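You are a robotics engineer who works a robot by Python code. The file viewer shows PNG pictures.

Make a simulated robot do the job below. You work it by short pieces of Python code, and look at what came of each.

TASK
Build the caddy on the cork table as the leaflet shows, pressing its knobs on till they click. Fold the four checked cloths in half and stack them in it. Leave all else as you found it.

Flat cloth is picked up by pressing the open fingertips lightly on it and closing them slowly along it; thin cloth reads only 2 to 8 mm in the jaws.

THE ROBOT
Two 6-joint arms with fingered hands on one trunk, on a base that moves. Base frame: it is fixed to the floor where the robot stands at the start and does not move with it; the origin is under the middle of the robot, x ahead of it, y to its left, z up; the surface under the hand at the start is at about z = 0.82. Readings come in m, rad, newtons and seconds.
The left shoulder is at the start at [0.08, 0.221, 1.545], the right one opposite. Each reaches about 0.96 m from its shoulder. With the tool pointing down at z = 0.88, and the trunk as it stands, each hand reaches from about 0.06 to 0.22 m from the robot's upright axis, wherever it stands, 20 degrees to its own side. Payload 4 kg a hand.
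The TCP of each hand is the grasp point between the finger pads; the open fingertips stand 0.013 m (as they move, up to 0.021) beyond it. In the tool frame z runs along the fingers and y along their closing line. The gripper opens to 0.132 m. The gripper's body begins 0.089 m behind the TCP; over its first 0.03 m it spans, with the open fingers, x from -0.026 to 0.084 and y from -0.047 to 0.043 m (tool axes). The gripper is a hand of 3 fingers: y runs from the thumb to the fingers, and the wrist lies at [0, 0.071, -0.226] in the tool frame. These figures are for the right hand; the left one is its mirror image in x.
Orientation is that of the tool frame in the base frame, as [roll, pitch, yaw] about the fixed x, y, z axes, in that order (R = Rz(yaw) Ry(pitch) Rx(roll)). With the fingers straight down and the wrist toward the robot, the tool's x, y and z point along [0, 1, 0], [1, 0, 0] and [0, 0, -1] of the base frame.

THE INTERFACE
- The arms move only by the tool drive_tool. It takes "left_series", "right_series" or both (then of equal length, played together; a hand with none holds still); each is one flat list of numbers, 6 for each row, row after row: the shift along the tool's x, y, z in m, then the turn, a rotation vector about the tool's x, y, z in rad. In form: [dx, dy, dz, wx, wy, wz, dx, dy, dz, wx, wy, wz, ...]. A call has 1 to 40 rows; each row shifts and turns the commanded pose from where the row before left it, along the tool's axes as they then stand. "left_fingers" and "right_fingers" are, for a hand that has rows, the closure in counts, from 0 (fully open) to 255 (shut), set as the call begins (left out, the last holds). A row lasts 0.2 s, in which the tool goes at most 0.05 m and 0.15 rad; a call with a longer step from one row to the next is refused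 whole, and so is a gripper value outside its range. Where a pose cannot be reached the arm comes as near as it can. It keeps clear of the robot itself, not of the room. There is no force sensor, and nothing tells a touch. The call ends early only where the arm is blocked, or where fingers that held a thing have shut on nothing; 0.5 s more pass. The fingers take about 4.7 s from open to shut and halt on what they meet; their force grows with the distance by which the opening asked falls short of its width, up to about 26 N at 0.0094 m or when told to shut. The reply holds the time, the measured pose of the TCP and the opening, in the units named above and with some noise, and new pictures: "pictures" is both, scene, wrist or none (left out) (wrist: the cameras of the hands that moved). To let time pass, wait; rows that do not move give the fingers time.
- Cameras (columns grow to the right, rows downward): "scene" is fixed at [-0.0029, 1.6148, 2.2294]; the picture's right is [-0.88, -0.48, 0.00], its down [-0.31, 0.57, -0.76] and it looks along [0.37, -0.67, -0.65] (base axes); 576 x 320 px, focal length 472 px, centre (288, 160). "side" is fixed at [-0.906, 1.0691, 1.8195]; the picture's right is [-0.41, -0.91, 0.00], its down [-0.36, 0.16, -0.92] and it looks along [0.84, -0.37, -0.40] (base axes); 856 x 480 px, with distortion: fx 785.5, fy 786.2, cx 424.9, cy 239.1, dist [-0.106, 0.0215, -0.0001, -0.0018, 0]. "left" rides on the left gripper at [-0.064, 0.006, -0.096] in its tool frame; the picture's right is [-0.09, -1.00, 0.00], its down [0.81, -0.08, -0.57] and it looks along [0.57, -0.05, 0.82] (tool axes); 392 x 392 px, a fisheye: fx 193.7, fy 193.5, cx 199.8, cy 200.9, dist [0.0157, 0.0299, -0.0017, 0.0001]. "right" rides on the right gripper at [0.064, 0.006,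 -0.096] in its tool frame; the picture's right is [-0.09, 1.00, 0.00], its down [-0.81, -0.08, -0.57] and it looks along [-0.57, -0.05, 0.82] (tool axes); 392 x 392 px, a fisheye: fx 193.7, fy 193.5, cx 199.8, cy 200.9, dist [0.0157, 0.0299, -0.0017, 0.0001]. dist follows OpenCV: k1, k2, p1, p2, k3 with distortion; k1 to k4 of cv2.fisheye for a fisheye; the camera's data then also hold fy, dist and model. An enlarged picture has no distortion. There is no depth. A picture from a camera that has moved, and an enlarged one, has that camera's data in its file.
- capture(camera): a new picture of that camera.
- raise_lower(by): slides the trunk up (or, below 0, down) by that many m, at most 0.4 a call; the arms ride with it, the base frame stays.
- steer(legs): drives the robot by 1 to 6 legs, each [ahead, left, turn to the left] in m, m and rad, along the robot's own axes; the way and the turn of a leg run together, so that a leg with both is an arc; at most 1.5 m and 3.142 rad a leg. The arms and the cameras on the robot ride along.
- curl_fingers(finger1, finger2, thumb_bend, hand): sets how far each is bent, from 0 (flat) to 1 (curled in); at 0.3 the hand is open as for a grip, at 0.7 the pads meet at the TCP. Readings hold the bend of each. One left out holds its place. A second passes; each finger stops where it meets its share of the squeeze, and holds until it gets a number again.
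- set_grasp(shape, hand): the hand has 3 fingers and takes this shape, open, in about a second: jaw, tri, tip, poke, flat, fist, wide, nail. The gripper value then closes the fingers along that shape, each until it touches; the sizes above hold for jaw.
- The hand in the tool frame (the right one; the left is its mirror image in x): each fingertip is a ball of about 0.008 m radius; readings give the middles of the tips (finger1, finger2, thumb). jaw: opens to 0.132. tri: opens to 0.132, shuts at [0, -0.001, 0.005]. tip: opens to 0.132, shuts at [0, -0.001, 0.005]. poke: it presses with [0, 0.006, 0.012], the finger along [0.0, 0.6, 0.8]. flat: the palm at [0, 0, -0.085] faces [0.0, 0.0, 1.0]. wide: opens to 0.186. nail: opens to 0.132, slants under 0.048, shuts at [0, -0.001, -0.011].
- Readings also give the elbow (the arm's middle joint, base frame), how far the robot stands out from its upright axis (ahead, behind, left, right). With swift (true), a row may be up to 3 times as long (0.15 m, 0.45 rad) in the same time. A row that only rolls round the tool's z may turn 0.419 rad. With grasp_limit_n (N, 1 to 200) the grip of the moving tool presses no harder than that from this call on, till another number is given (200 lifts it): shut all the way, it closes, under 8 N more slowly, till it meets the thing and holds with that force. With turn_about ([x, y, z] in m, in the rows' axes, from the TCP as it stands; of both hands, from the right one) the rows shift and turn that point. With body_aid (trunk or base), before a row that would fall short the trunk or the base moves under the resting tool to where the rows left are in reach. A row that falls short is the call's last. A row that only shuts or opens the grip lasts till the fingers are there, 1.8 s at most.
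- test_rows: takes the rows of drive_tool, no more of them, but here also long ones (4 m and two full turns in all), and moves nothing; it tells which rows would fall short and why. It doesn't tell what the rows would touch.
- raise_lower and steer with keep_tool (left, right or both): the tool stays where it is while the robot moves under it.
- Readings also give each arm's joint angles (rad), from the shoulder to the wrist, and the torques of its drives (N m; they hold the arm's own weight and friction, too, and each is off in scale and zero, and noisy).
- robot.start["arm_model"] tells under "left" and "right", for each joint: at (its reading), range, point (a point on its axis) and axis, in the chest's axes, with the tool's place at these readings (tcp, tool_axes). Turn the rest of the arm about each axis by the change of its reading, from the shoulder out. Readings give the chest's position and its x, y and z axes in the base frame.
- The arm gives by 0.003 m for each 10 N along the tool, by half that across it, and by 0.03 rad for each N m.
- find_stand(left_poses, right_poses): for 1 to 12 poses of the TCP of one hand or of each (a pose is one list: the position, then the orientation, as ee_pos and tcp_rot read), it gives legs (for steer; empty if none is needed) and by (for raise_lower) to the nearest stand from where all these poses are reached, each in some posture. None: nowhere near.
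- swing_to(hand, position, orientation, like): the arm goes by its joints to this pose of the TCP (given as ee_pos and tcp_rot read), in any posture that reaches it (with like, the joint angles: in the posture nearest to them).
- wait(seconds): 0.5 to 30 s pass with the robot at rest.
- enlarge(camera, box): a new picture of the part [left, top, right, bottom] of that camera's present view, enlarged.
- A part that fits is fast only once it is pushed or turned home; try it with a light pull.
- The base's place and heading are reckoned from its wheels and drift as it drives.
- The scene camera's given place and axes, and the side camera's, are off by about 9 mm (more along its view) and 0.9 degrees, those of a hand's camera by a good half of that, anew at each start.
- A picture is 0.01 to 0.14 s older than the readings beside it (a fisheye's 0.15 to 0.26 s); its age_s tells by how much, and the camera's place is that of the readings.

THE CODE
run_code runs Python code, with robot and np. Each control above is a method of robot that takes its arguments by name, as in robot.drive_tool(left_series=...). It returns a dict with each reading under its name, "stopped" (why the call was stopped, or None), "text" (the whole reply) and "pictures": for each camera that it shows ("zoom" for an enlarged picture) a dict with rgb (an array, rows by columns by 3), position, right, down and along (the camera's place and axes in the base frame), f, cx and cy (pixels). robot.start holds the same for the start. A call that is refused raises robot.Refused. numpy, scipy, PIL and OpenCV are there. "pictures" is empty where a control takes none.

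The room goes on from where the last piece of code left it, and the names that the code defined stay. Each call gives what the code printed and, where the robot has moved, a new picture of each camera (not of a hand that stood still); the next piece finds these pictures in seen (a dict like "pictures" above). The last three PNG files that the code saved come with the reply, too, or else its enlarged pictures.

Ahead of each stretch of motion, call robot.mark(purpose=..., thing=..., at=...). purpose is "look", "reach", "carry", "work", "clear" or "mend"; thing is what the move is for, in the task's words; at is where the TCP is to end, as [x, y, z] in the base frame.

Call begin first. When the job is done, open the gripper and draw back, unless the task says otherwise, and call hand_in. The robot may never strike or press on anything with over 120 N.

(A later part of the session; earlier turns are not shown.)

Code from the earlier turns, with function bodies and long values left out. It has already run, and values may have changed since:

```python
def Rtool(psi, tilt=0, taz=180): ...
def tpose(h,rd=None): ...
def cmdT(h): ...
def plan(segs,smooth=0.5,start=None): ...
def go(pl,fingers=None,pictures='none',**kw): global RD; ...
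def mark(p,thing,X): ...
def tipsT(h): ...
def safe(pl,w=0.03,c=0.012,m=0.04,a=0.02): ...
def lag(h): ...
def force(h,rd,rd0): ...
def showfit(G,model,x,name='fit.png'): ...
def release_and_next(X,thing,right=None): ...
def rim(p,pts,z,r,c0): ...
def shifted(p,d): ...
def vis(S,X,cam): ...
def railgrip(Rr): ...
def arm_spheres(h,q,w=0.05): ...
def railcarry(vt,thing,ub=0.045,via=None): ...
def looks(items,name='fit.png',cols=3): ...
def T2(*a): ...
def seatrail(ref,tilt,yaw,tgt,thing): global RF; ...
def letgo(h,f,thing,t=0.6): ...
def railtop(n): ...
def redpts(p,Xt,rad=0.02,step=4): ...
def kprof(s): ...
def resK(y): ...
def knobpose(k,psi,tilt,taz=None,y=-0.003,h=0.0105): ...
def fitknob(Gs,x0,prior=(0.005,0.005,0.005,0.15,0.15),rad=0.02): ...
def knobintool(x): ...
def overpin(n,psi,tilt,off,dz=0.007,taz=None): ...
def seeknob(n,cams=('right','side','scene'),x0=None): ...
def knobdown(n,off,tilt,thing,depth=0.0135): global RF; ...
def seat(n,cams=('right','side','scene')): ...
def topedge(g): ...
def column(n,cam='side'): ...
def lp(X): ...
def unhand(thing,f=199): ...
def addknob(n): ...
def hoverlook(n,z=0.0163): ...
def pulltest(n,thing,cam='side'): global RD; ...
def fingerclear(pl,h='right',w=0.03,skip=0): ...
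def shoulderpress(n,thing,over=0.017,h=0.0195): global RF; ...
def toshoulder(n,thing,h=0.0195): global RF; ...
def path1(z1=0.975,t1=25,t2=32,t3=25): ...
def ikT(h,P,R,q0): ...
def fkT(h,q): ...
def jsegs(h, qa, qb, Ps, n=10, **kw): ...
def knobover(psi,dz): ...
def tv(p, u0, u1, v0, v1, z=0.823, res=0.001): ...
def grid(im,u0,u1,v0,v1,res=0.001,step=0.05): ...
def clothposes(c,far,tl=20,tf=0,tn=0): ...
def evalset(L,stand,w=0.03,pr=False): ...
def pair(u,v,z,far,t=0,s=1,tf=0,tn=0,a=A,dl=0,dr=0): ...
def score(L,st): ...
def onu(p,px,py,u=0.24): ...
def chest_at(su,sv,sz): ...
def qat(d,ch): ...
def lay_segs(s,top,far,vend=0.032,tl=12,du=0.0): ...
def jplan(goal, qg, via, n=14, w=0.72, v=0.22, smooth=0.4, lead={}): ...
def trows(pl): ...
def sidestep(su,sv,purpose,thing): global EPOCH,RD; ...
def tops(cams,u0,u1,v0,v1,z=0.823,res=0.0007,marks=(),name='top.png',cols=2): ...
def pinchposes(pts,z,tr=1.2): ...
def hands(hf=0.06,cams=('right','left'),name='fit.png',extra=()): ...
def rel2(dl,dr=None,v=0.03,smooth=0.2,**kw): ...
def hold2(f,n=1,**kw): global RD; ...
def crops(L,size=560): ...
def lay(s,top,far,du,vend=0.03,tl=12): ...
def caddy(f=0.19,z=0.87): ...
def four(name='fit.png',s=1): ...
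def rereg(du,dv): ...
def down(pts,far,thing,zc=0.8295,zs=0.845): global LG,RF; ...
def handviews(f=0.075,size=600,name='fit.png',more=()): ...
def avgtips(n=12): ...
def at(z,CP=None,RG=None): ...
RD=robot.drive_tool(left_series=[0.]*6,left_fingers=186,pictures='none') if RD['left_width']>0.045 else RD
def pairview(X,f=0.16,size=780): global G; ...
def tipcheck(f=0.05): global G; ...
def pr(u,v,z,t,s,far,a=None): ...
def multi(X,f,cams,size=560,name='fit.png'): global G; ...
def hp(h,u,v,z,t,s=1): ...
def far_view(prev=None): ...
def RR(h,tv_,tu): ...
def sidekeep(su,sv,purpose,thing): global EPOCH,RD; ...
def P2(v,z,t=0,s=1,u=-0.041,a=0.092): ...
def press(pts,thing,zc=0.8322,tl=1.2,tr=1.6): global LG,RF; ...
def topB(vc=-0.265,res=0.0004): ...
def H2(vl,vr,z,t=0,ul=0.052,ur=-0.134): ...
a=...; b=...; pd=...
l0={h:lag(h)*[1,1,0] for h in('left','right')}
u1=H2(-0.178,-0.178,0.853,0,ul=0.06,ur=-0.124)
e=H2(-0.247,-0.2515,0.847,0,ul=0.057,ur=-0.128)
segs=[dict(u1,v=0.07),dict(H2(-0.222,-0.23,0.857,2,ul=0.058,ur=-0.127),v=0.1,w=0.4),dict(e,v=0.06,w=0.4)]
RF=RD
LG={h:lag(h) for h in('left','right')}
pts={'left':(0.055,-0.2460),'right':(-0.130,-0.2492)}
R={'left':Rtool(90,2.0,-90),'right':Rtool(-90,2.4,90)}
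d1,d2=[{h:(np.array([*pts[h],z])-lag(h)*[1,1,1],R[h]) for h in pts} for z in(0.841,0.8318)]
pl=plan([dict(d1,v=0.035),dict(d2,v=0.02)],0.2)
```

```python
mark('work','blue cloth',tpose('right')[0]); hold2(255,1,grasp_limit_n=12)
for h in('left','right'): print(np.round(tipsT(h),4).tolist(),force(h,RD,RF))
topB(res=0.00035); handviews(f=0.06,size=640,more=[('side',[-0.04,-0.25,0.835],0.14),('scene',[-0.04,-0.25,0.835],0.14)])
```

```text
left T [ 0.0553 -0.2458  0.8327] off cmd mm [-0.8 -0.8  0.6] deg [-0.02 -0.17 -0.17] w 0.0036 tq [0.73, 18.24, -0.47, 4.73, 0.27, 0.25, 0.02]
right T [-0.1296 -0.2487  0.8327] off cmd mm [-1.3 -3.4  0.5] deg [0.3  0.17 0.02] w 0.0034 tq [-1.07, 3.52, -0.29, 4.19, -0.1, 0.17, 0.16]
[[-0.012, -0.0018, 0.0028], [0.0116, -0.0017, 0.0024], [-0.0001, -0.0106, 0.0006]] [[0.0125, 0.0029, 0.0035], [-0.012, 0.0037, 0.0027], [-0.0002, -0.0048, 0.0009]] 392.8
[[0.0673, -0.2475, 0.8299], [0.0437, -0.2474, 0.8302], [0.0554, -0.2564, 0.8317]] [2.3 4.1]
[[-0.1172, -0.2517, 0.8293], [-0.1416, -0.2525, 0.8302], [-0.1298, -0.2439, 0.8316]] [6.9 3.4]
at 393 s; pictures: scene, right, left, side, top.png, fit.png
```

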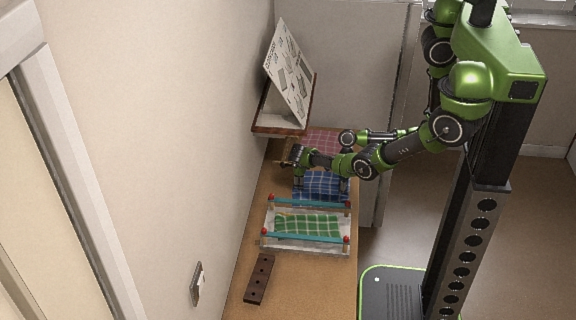

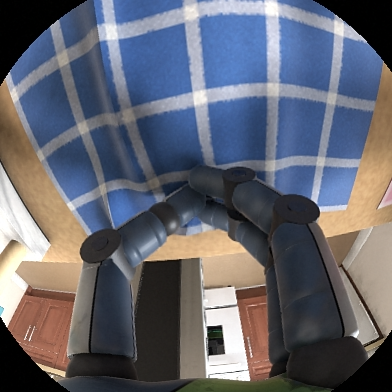

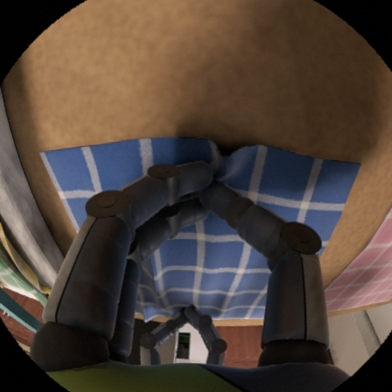

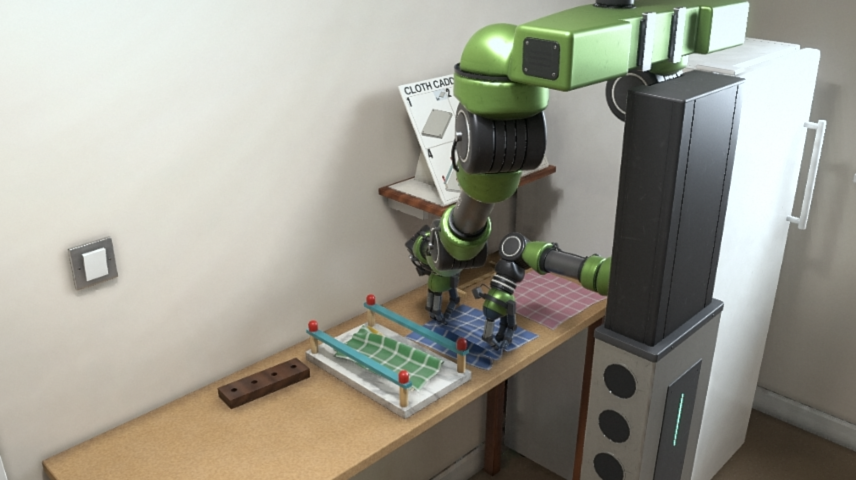

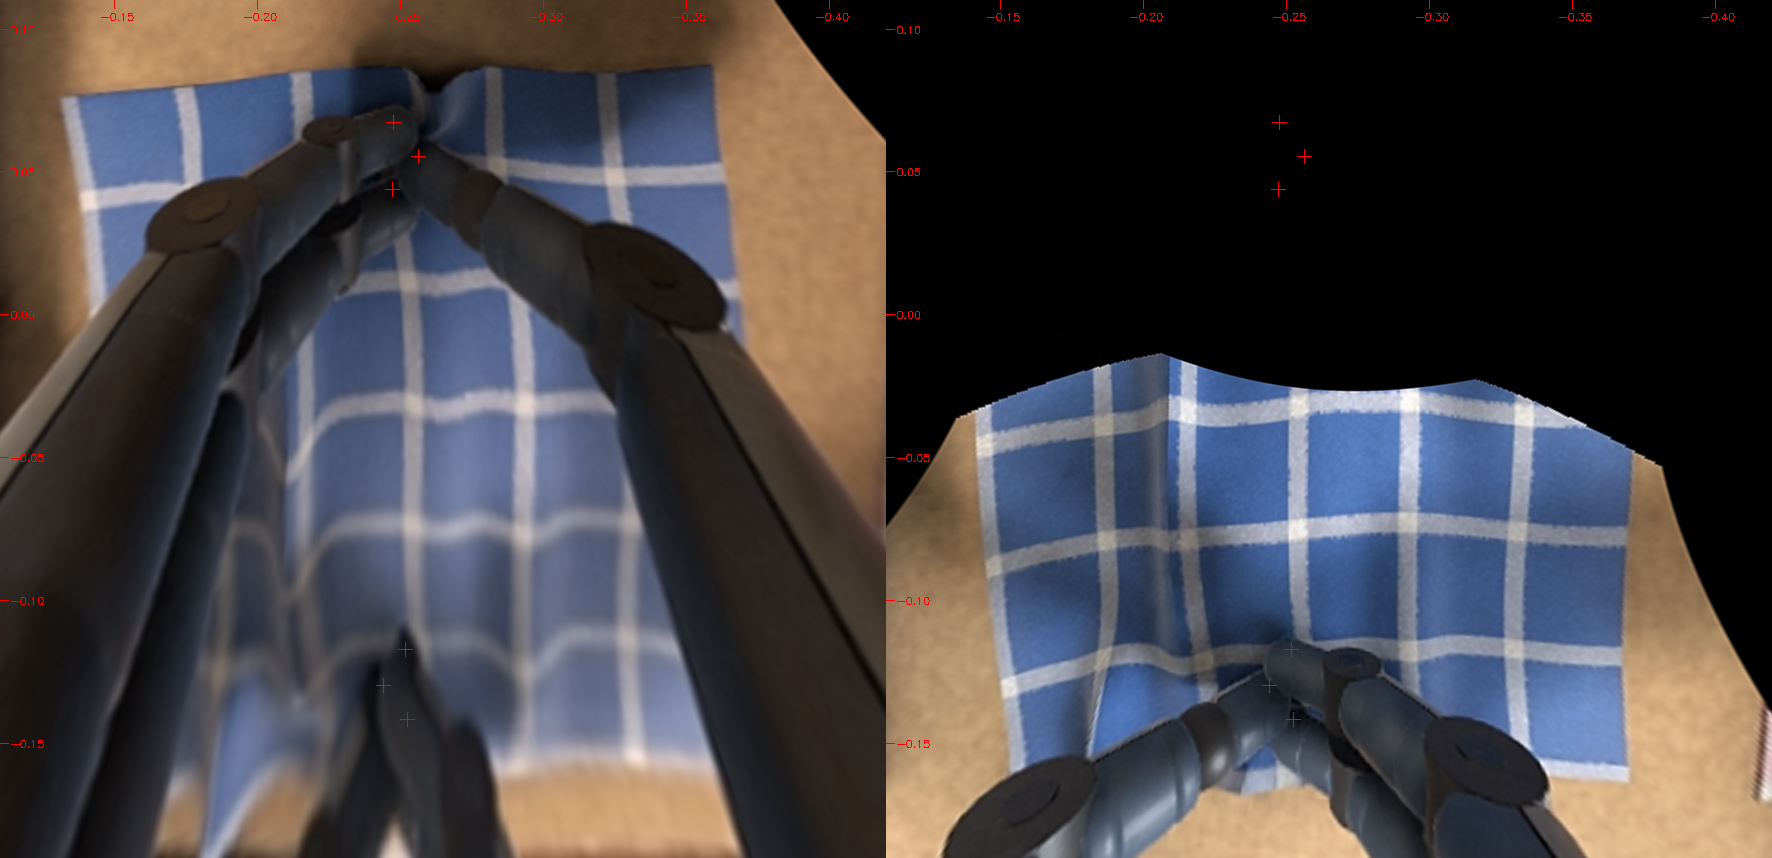

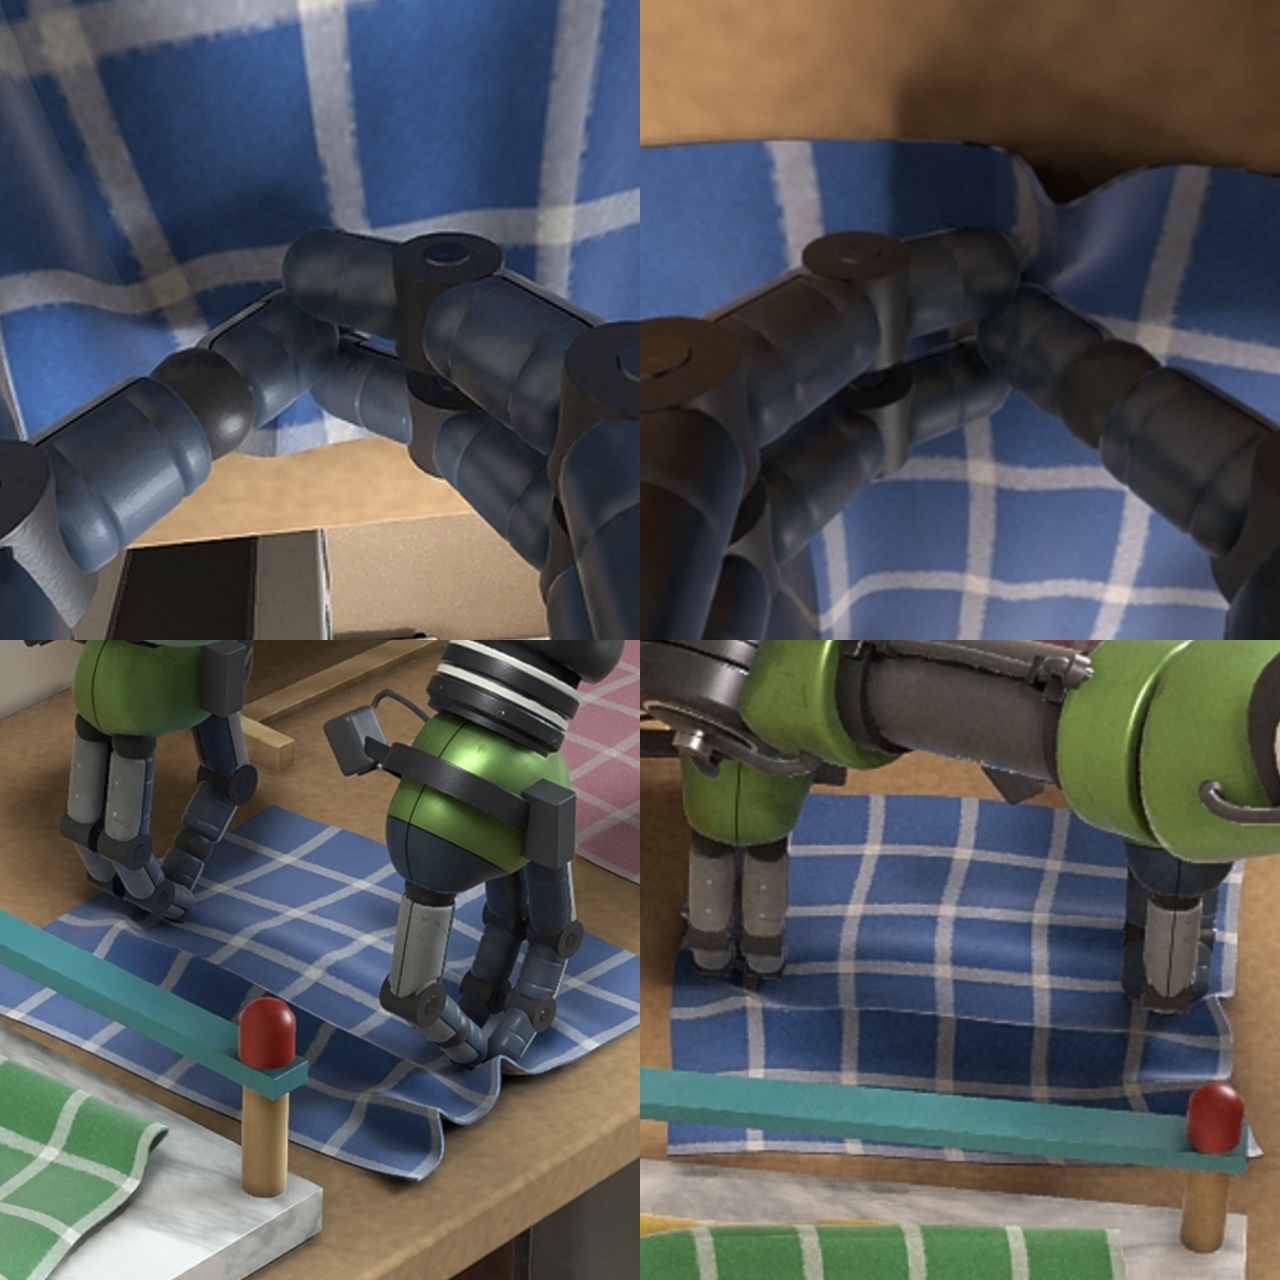

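```python
pl=plan([dict({h:(cmdT(h)[0]+[0,0.002,0.016],Rtool(90 if h=='left' else -90,1,90)) for h in('left','right')},v=0.03)],0.2)
if safe(pl,0.005):
    mark('work','blue cloth',pl['right'][-1][0]); go(pl); print(RD['left_fingertips'],RD['right_fingertips'])
    topB(res=0.00035); handviews(f=0.06,size=640,more=[('side',[-0.04,-0.25,0.835],0.14),('scene',[-0.04,-0.25,0.835],0.14)])
```

```text
left rows 4 margin (0.58, 'j', 4, 0) clear (0.021, 'shelf', 44, 4) err 0 dq 0.06 end [-0.55  0.56  0.77  0.71 -1.02  1.84]
right rows 4 margin (0.46, 'j', 6, 4) clear (0.088, 'table', 19, 0) err 0 dq 0.02 end [-0.03 -0.25  1.8   0.68 -1.54  1.59]
between arms (0.047, 21, 22, 0)
left T [ 0.0552 -0.2436  0.848 ] off cmd mm [-0.9 -0.7 -0.1] deg [ 0.28 -0.4  -0.17] w 0.0002 tq [-0.02, 18.86, -1.18, 6.14, 0.48, 0.19, 0.1]
right T [-0.1297 -0.2474  0.848 ] off cmd mm [-1.3 -4.1 -0.2] deg [-0.12  0.4   0.03] w 0.0014 tq [-1.61, 4.52, -0.33, 5.76, 0.33, 0.23, 0.15]
[[-0.0117, -0.0019, 0.0028], [0.0122, -0.0025, 0.0033], [0.0002, -0.0104, 0.0013]] [[0.0125, 0.0029, 0.0035], [-0.012, 0.0037, 0.0027], [-0.0002, -0.0033, 0.0008]]
at 394 s; pictures: scene, right, left, side, top.png, fit.png
```

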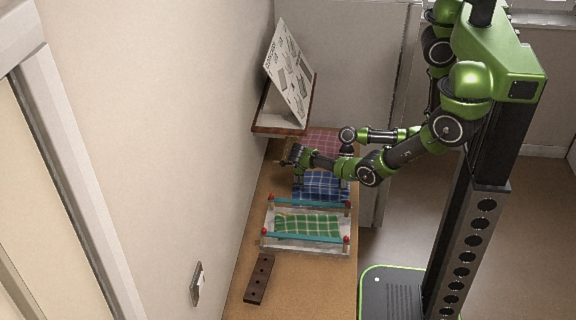

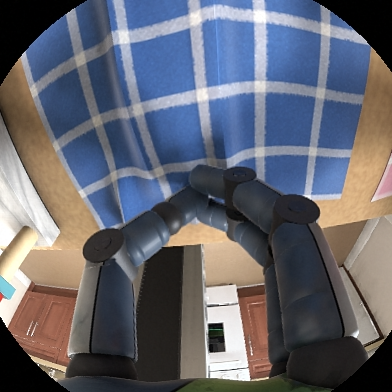

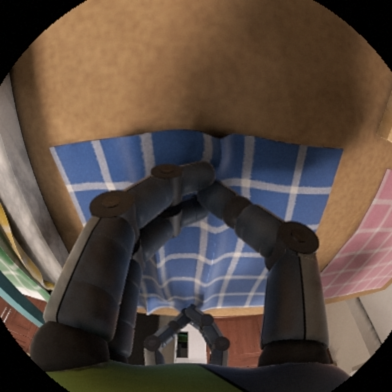

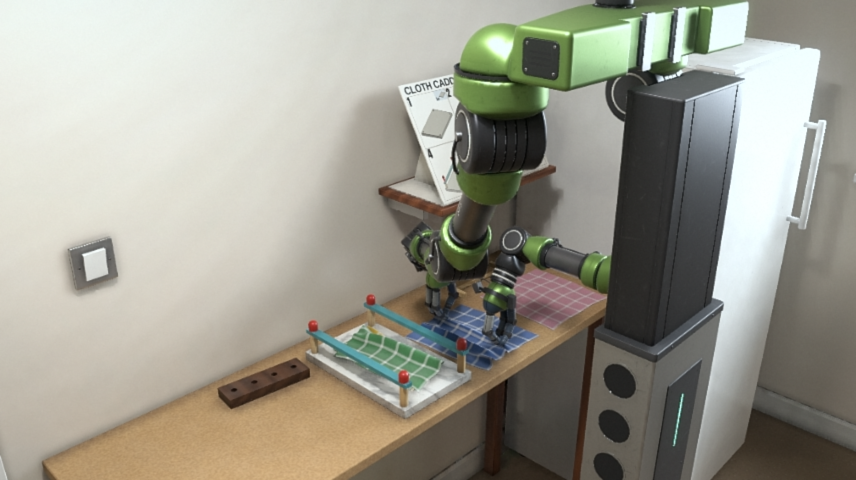

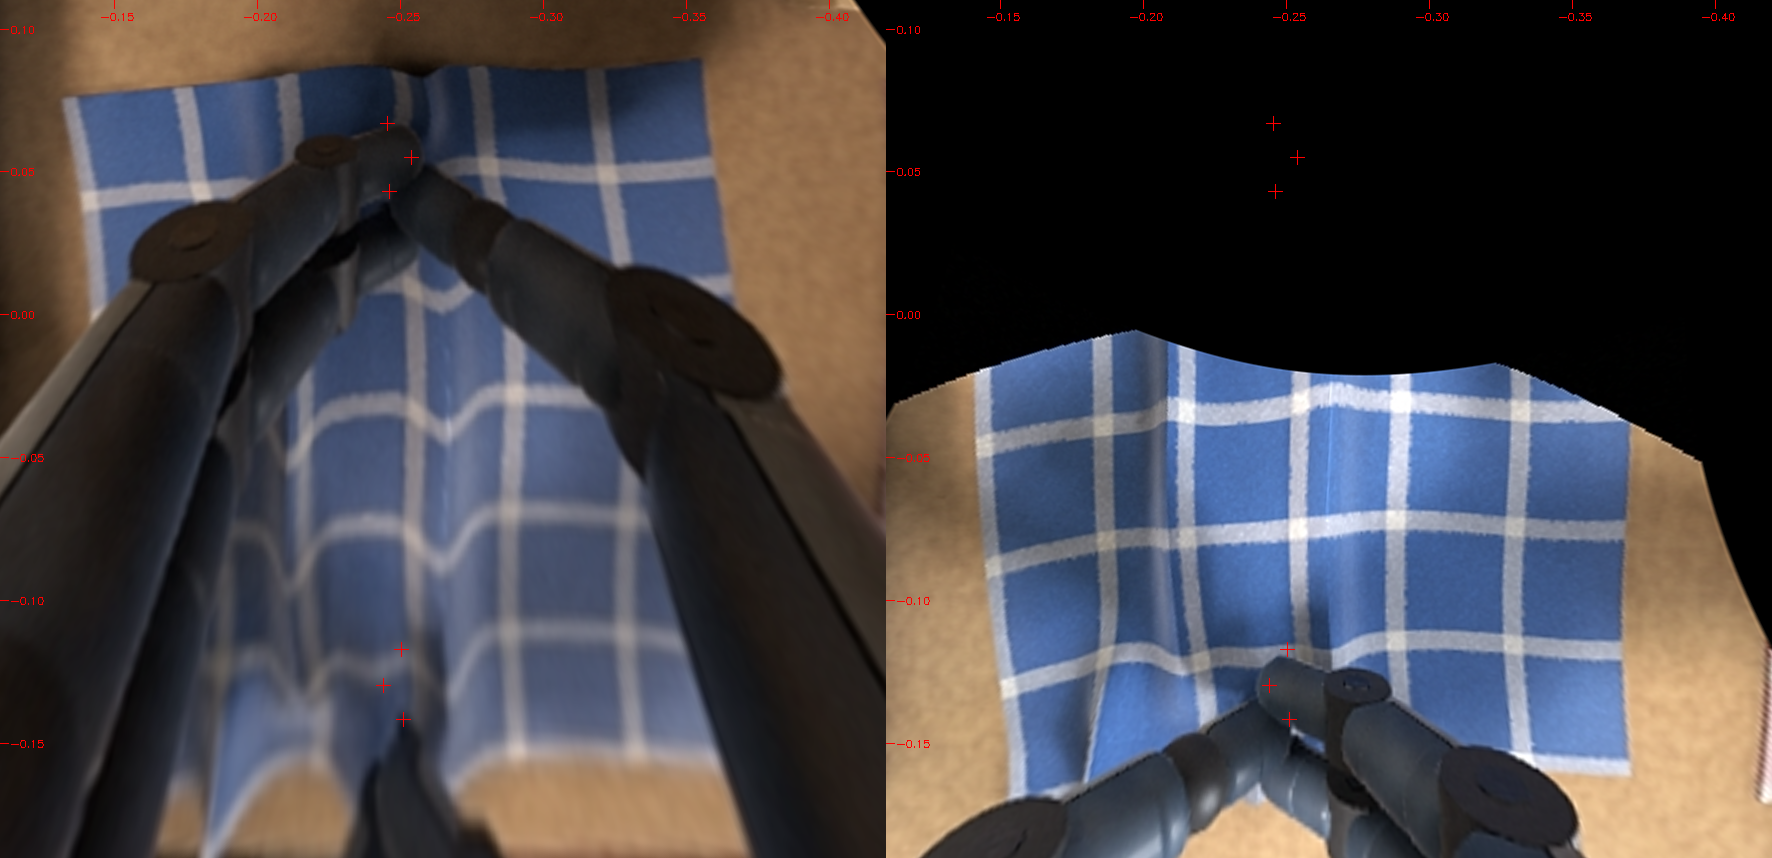

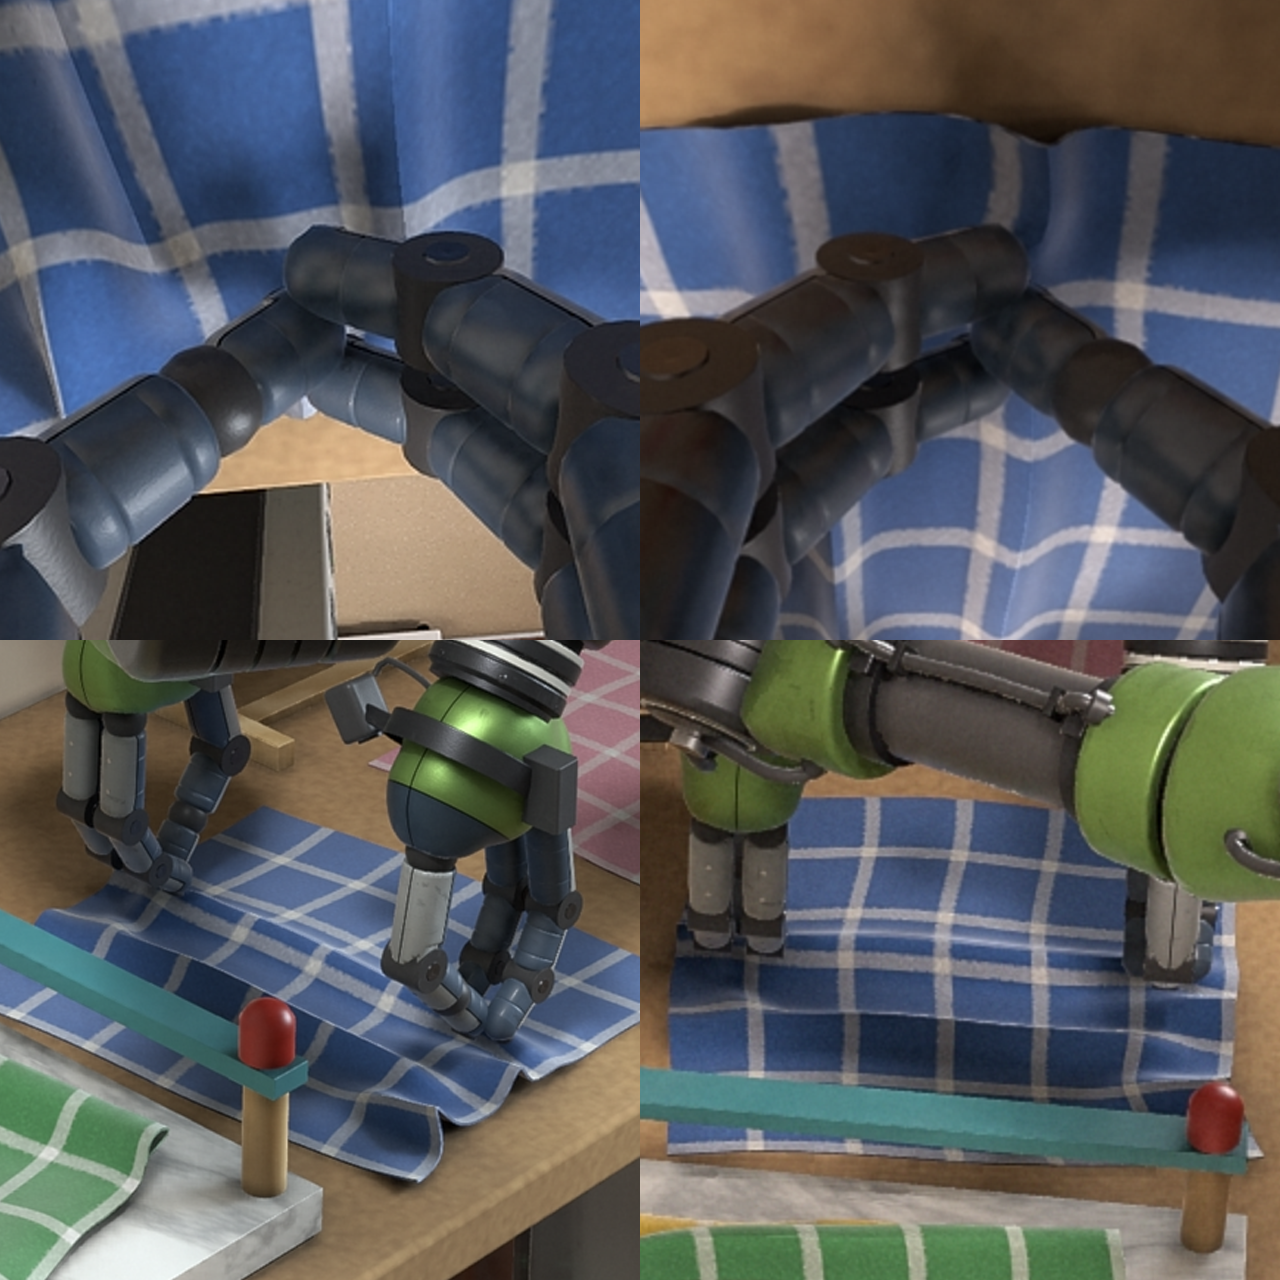

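```python
l0={'left':np.array([-0.0009,-0.001,0]),'right':np.array([-0.0013,-0.004,0])}
def tipP(vl,vr,ztip,t=8,y=0.0197,ul=0.055,ur=-0.130):
    # pose from where the +v side tips are to stand
    d={}
    for h,u,v in(('left',ul,vl),('right',ur,vr)):
        R=Rtool(90 if h=='left' else -90,t,90); tip=np.array([0,y if h=='left' else -y,0.005])
        d[h]=(np.array([u,v,ztip])-R@tip-l0[h],R)
    return d
RF=RD
segs=[dict(tipP(-0.2275,-0.2330,0.843),v=0.05,w=0.3,t=0.9),dict(tipP(-0.2275,-0.2330,0.8275),v=0.025),dict(tipP(-0.2275,-0.2330,0.8275),t=0.15),dict(tipP(-0.2135,-0.2130,0.8275),v=0.03)]
pl=plan(segs,0.15); fingerclear(pl,'right',0.023)
if safe(pl,0.023):
    mark('mend','blue cloth',pl['right'][-1][0]); go(pl,fingers={'left':210,'right':210})
    for h in('left','right'): print(np.round(tipsT(h),4).tolist(),force(h,RD,RF))
    topB(res=0.00035); handviews(f=0.06,size=640,more=[('side',[-0.04,-0.25,0.835],0.14),('scene',[-0.04,-0.25,0.835],0.14)])
```

```text
fingers to caddy (0.056, 'postH4', 13)
left rows 13 margin (0.69, 'j', 4, 9) clear (0.021, 'shelf', 44, 0) err 0 dq 0.03 end [-0.49  0.51  0.78  0.88 -1.02  1.68]
right rows 13 margin (0.46, 'j', 6, 0) clear (0.061, 'postH4', 19, 13) err 0 dq 0.03 end [-0.18 -0.23  1.77  0.55 -1.45  1.71]
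between arms (0.047, 21, 22, 12)
left T [ 0.0552 -0.2336  0.8371] off cmd mm [-0.7 -2.2  1.9] deg [ 0.29 -0.52 -0.17] w 0.0234 tq [0.7, 14.29, -1.36, 3.71, -0.18, -0.2, 0.19]
right T [-0.1295 -0.2333  0.837 ] off cmd mm [-0.8 -5.5  1.8] deg [-0.11  0.   -0.03] w 0.0232 tq [-2.38, 2.75, -0.22, 3.35, 1.21, 0.25, 0.13]
[[0.0672, -0.2154, 0.8295], [0.0435, -0.2154, 0.8298], [0.0549, -0.2552, 0.8369]] [7.9 6.5]
[[-0.1169, -0.2535, 0.8348], [-0.1414, -0.2536, 0.8342], [-0.1292, -0.2166, 0.83]] [6.  6.9]
at 398 s; pictures: scene, right, left, side, top.png, fit.png
```

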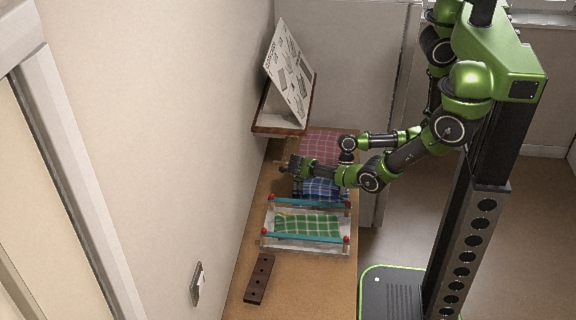

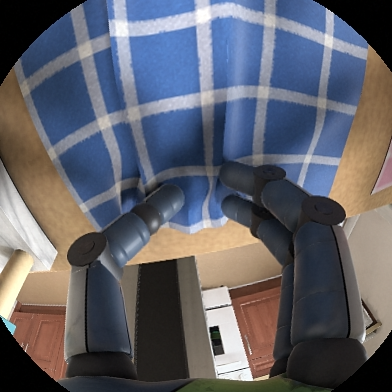

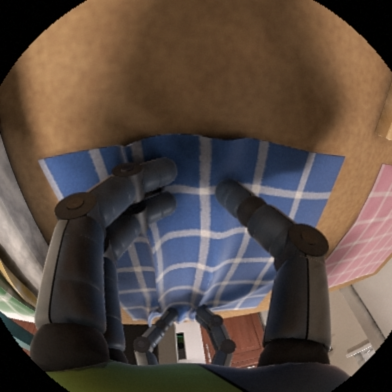

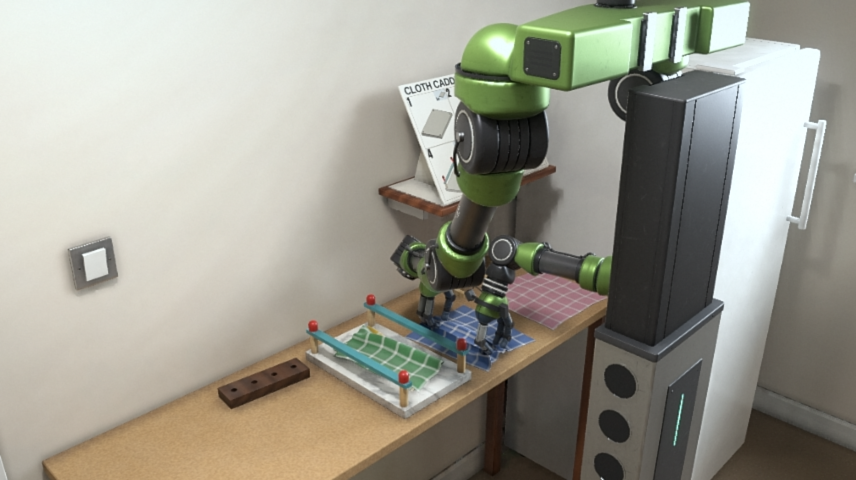

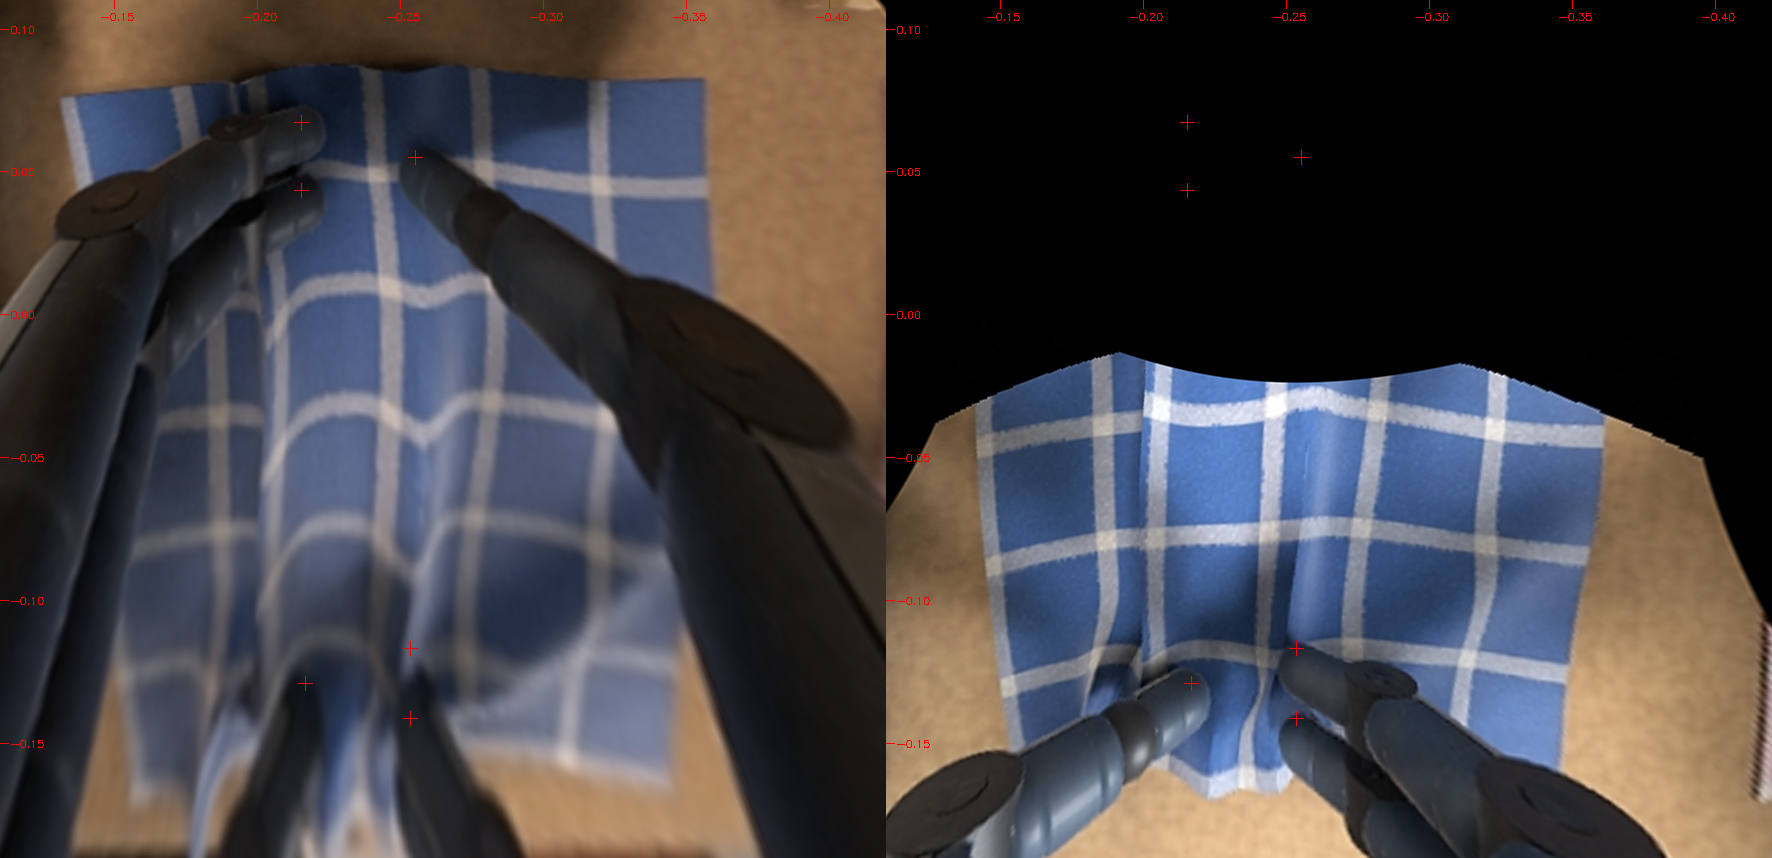

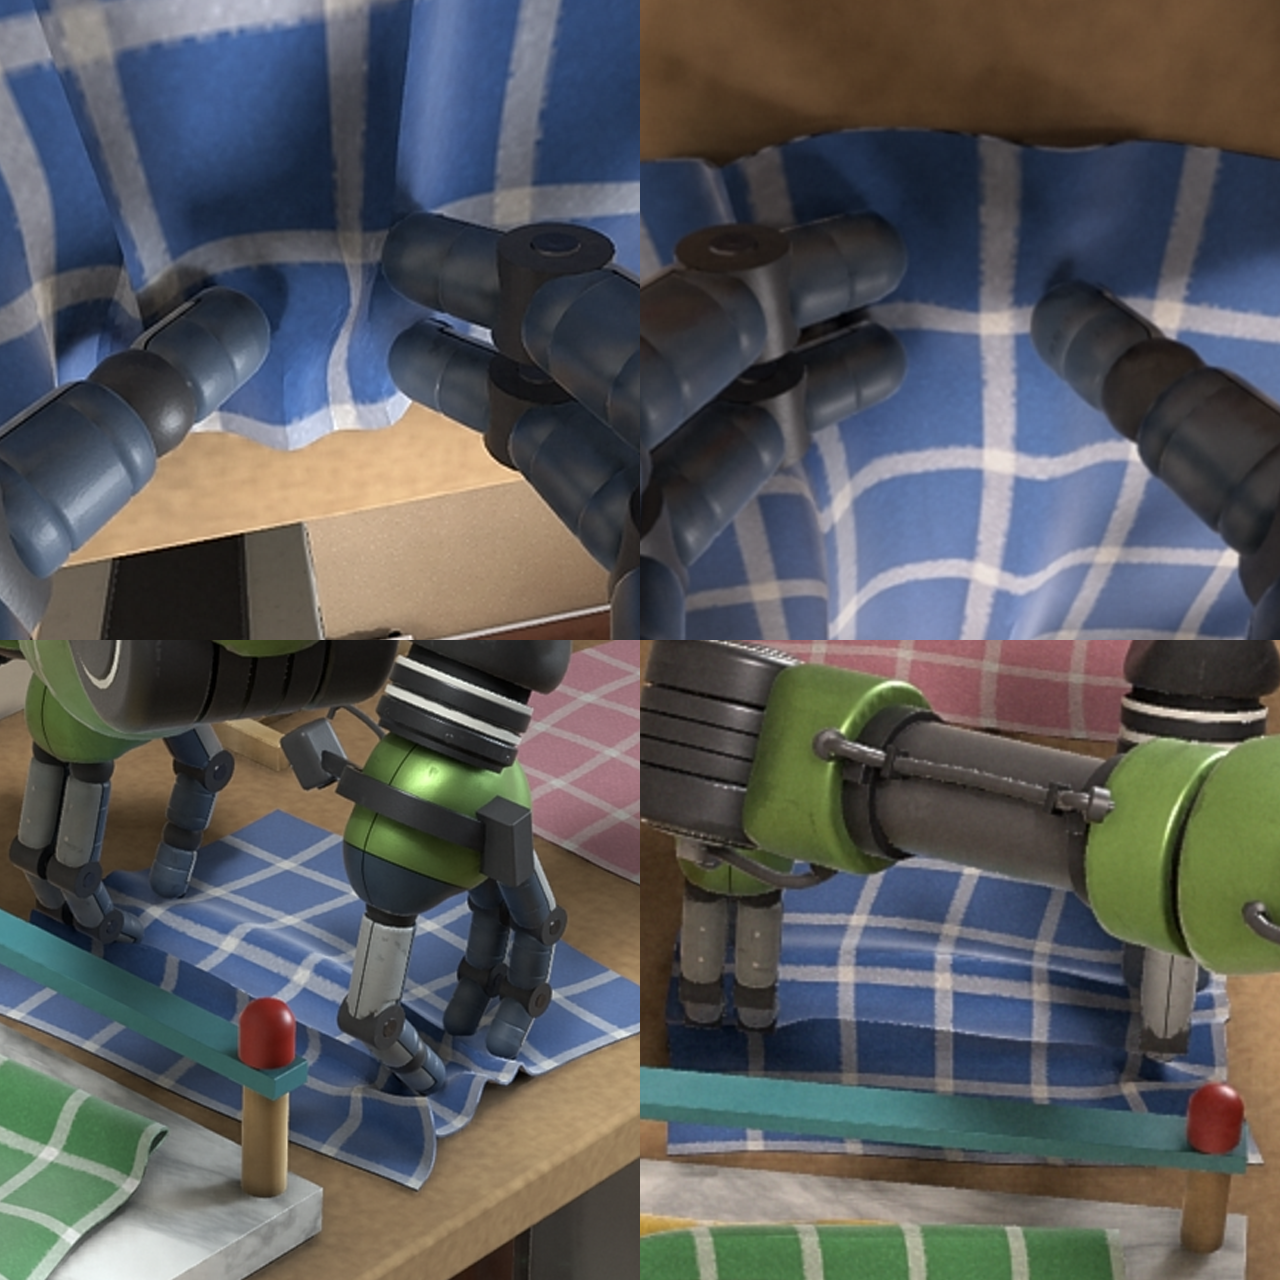

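```python
d=tipP(-0.2355,-0.2165,0.8282,t=8)
pl=plan([dict(left=d['left'],v=0.03)],0.15)
if safe(pl,0.023):
    mark('work','blue cloth',pl['left'][-1][0]); go(pl)
    for h in('left','right'): print(np.round(tipsT(h),4).tolist(),force(h,RD,RF))
    topB(res=0.00035); handviews(f=0.06,size=640,more=[('side',[-0.04,-0.25,0.835],0.14),('scene',[-0.04,-0.25,0.835],0.14)])
```

```text
left rows 5 margin (0.65, 'j', 4, 5) clear (0.042, 'br1', 39, 5) err 0 dq 0.02 end [-0.52  0.56  0.69  0.9  -0.97  1.67]
between arms (0.05, 21, 22, 3)
left T [ 0.0552 -0.254   0.8374] off cmd mm [-0.7 -0.6  1.5] deg [ 0.4  -0.29  0.  ] w 0.0212 tq [-0.92, 16.44, -1.12, 4.01, 0.8, -0.19, 0.2]
[[0.0675, -0.2403, 0.8318], [0.0435, -0.2349, 0.8296], [0.055, -0.2756, 0.8372]] [4.1 5.7]
[[-0.1176, -0.252, 0.8359], [-0.1415, -0.2525, 0.8355], [-0.1297, -0.2123, 0.8308]] [3.8 9.1]
at 399 s; pictures: scene, left, side, top.png, fit.png
```

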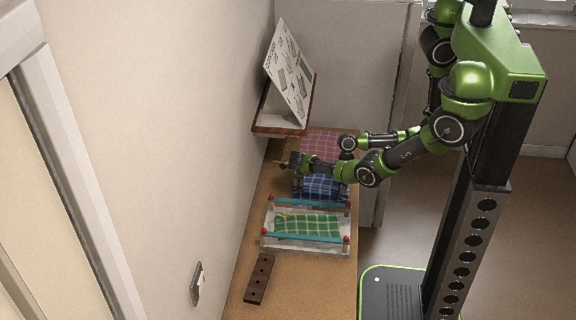

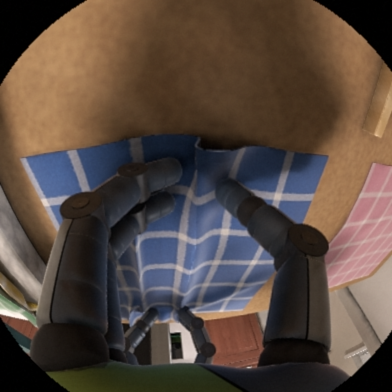

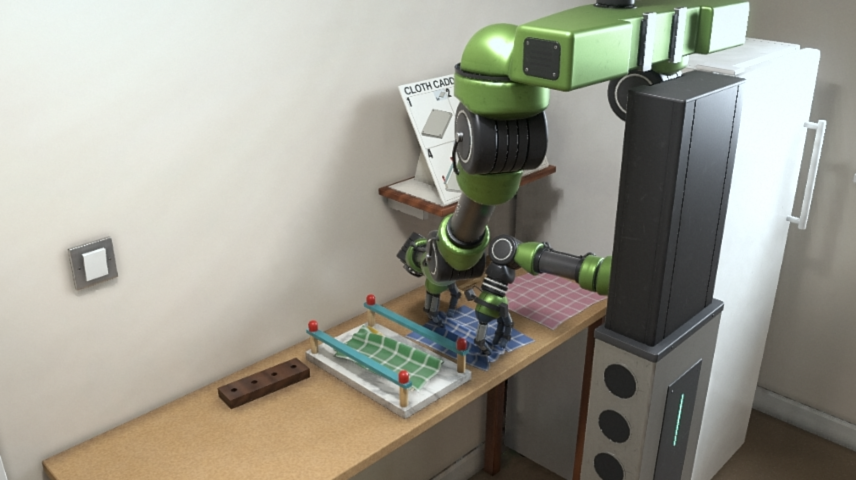

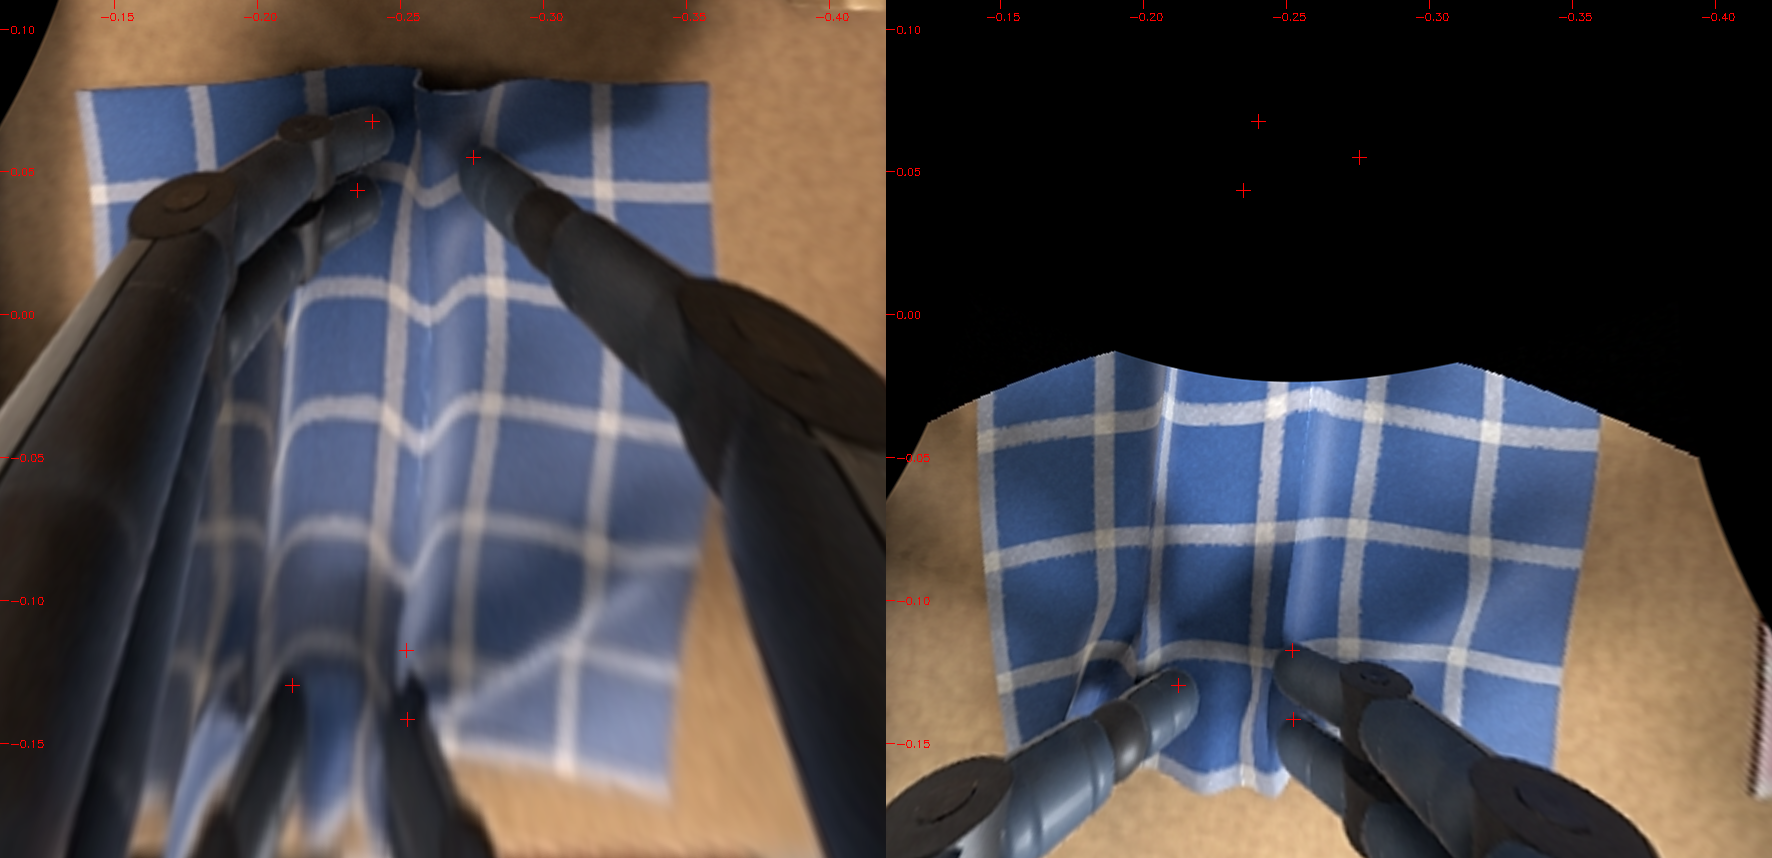

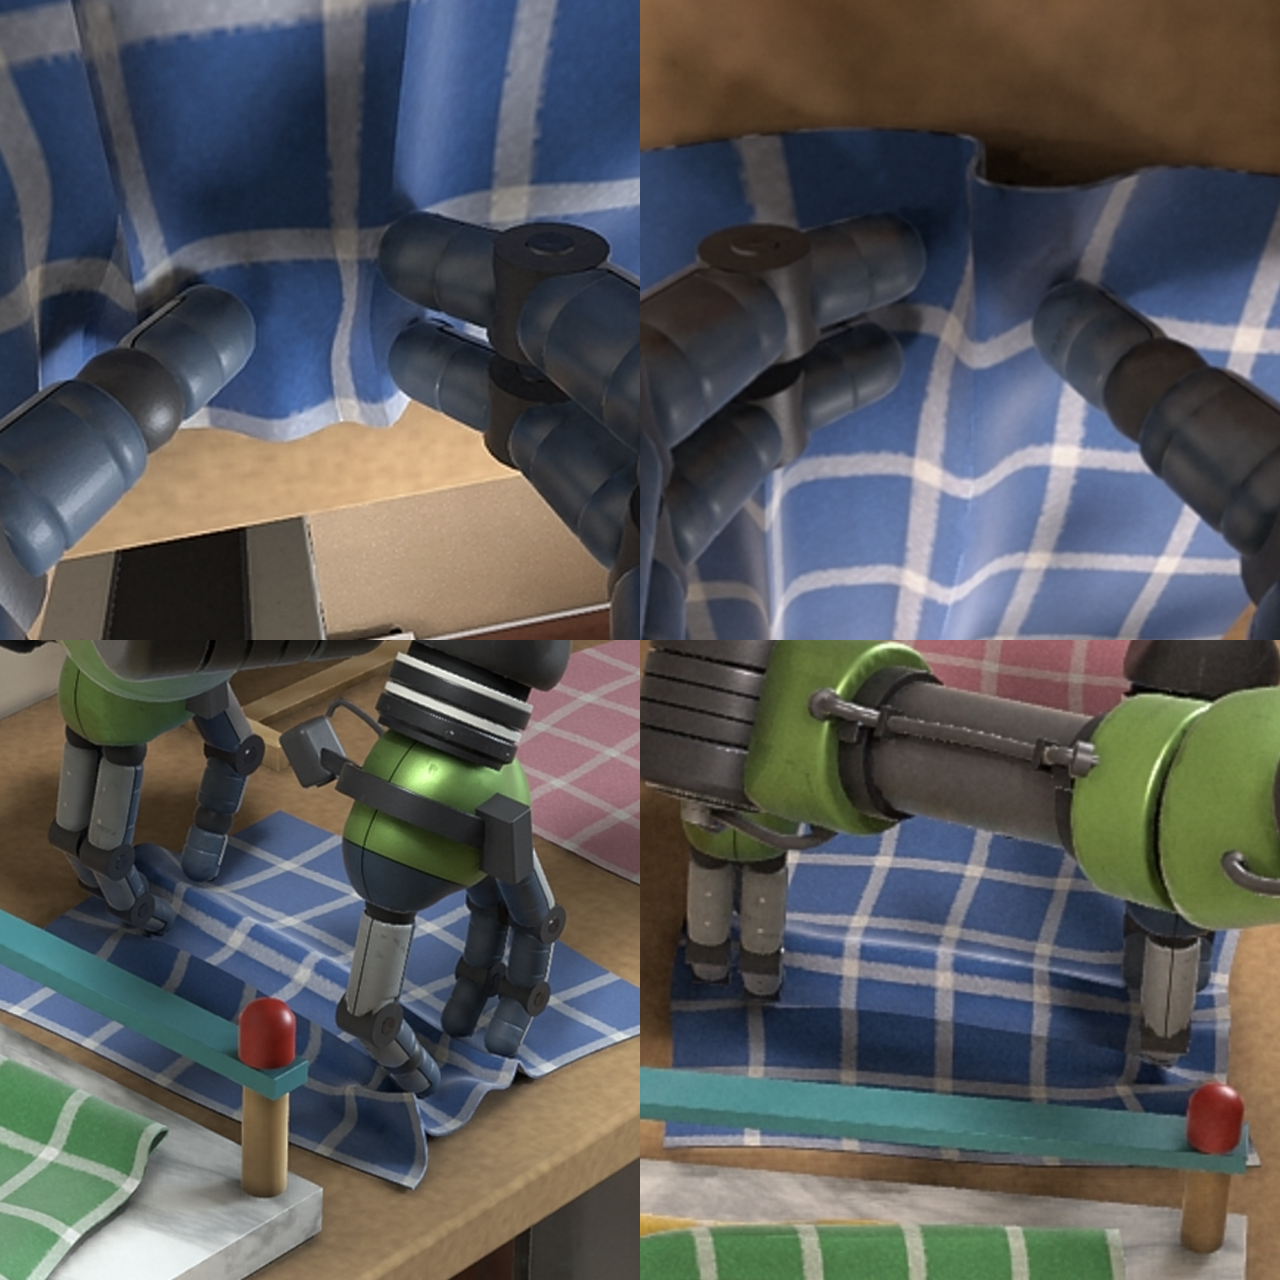

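```python
yL=0.0262
def one(h,v,ztip,t,y,u):
    R=Rtool(90 if h=='left' else -90,t,90); tip=np.array([0,y if h=='left' else -y,0.005]); return (np.array([u,v,ztip])-R@tip-l0[h],R)
segs=[dict(left=one('left',-0.229,0.838,8,0.022,0.055),right=one('right',-0.2125,0.8285,14,0.0197,-0.130),v=0.04,w=0.35),
      dict(left=one('left',-0.2205,0.837,8,yL,0.055),right=one('right',-0.2125,0.8285,18,0.0197,-0.130),v=0.04,w=0.35),
      dict(left=one('left',-0.2205,0.8278,8,yL,0.055),v=0.025),dict(left=one('left',-0.2205,0.8278,8,yL,0.055),t=0.1),
      dict(left=one('left',-0.2435,0.8278,8,yL,0.055),right=one('right',-0.2345,0.8285,18,0.0197,-0.130),v=0.03)]
pl=plan(segs,0.15); fingerclear(pl,'right',0.023)
if safe(pl,0.03):
    mark('mend','blue cloth',pl['right'][-1][0]); go(pl,fingers={'left':185})
    for h in('left','right'): print(np.round(tipsT(h),4).tolist(),force(h,RD,RF))
    topB(res=0.00035); handviews(f=0.06,size=640,more=[('side',[-0.04,-0.25,0.835],0.14),('scene',[-0.04,-0.25,0.835],0.14)])
```

```text
fingers to caddy (0.048, 'postH4', 3)
left rows 10 margin (0.58, 'j', 4, 10) clear (0.033, 'br1', 40, 10) err 0 dq 0.05 end [-0.55  0.6   0.62  0.91 -0.93  1.66]
right rows 10 margin (0.53, 'j', 6, 10) clear (0.041, 'postH4', 19, 4) err 0 dq 0.07 end [-0.25 -0.22  1.78  0.37 -1.47  1.8 ]
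between arms (0.047, 21, 22, 0)
left T [ 0.0561 -0.2672  0.8381] off cmd mm [0.2 0.6 1.7] deg [ 0.52 -0.29  0.06] w 0.0356 tq [-1.44, 17.99, -0.79, 4.6, 1.0, 0.02, 0.21]
right T [-0.1302 -0.2507  0.8399] off cmd mm [-1.5 -3.1  0.6] deg [0.49 0.17 0.08] w 0.0224 tq [-1.28, 4.34, -0.43, 4.69, -0.25, 0.3, 0.14]
[[0.0681, -0.2418, 0.8288], [0.0438, -0.2421, 0.829], [0.0562, -0.2942, 0.8372]] [1.4 4.2]
[[-0.1181, -0.2707, 0.8408], [-0.142, -0.2712, 0.8405], [-0.1304, -0.2351, 0.8308]] [0.6 3.1]
at 403 s; pictures: scene, right, left, side, top.png, fit.png
```

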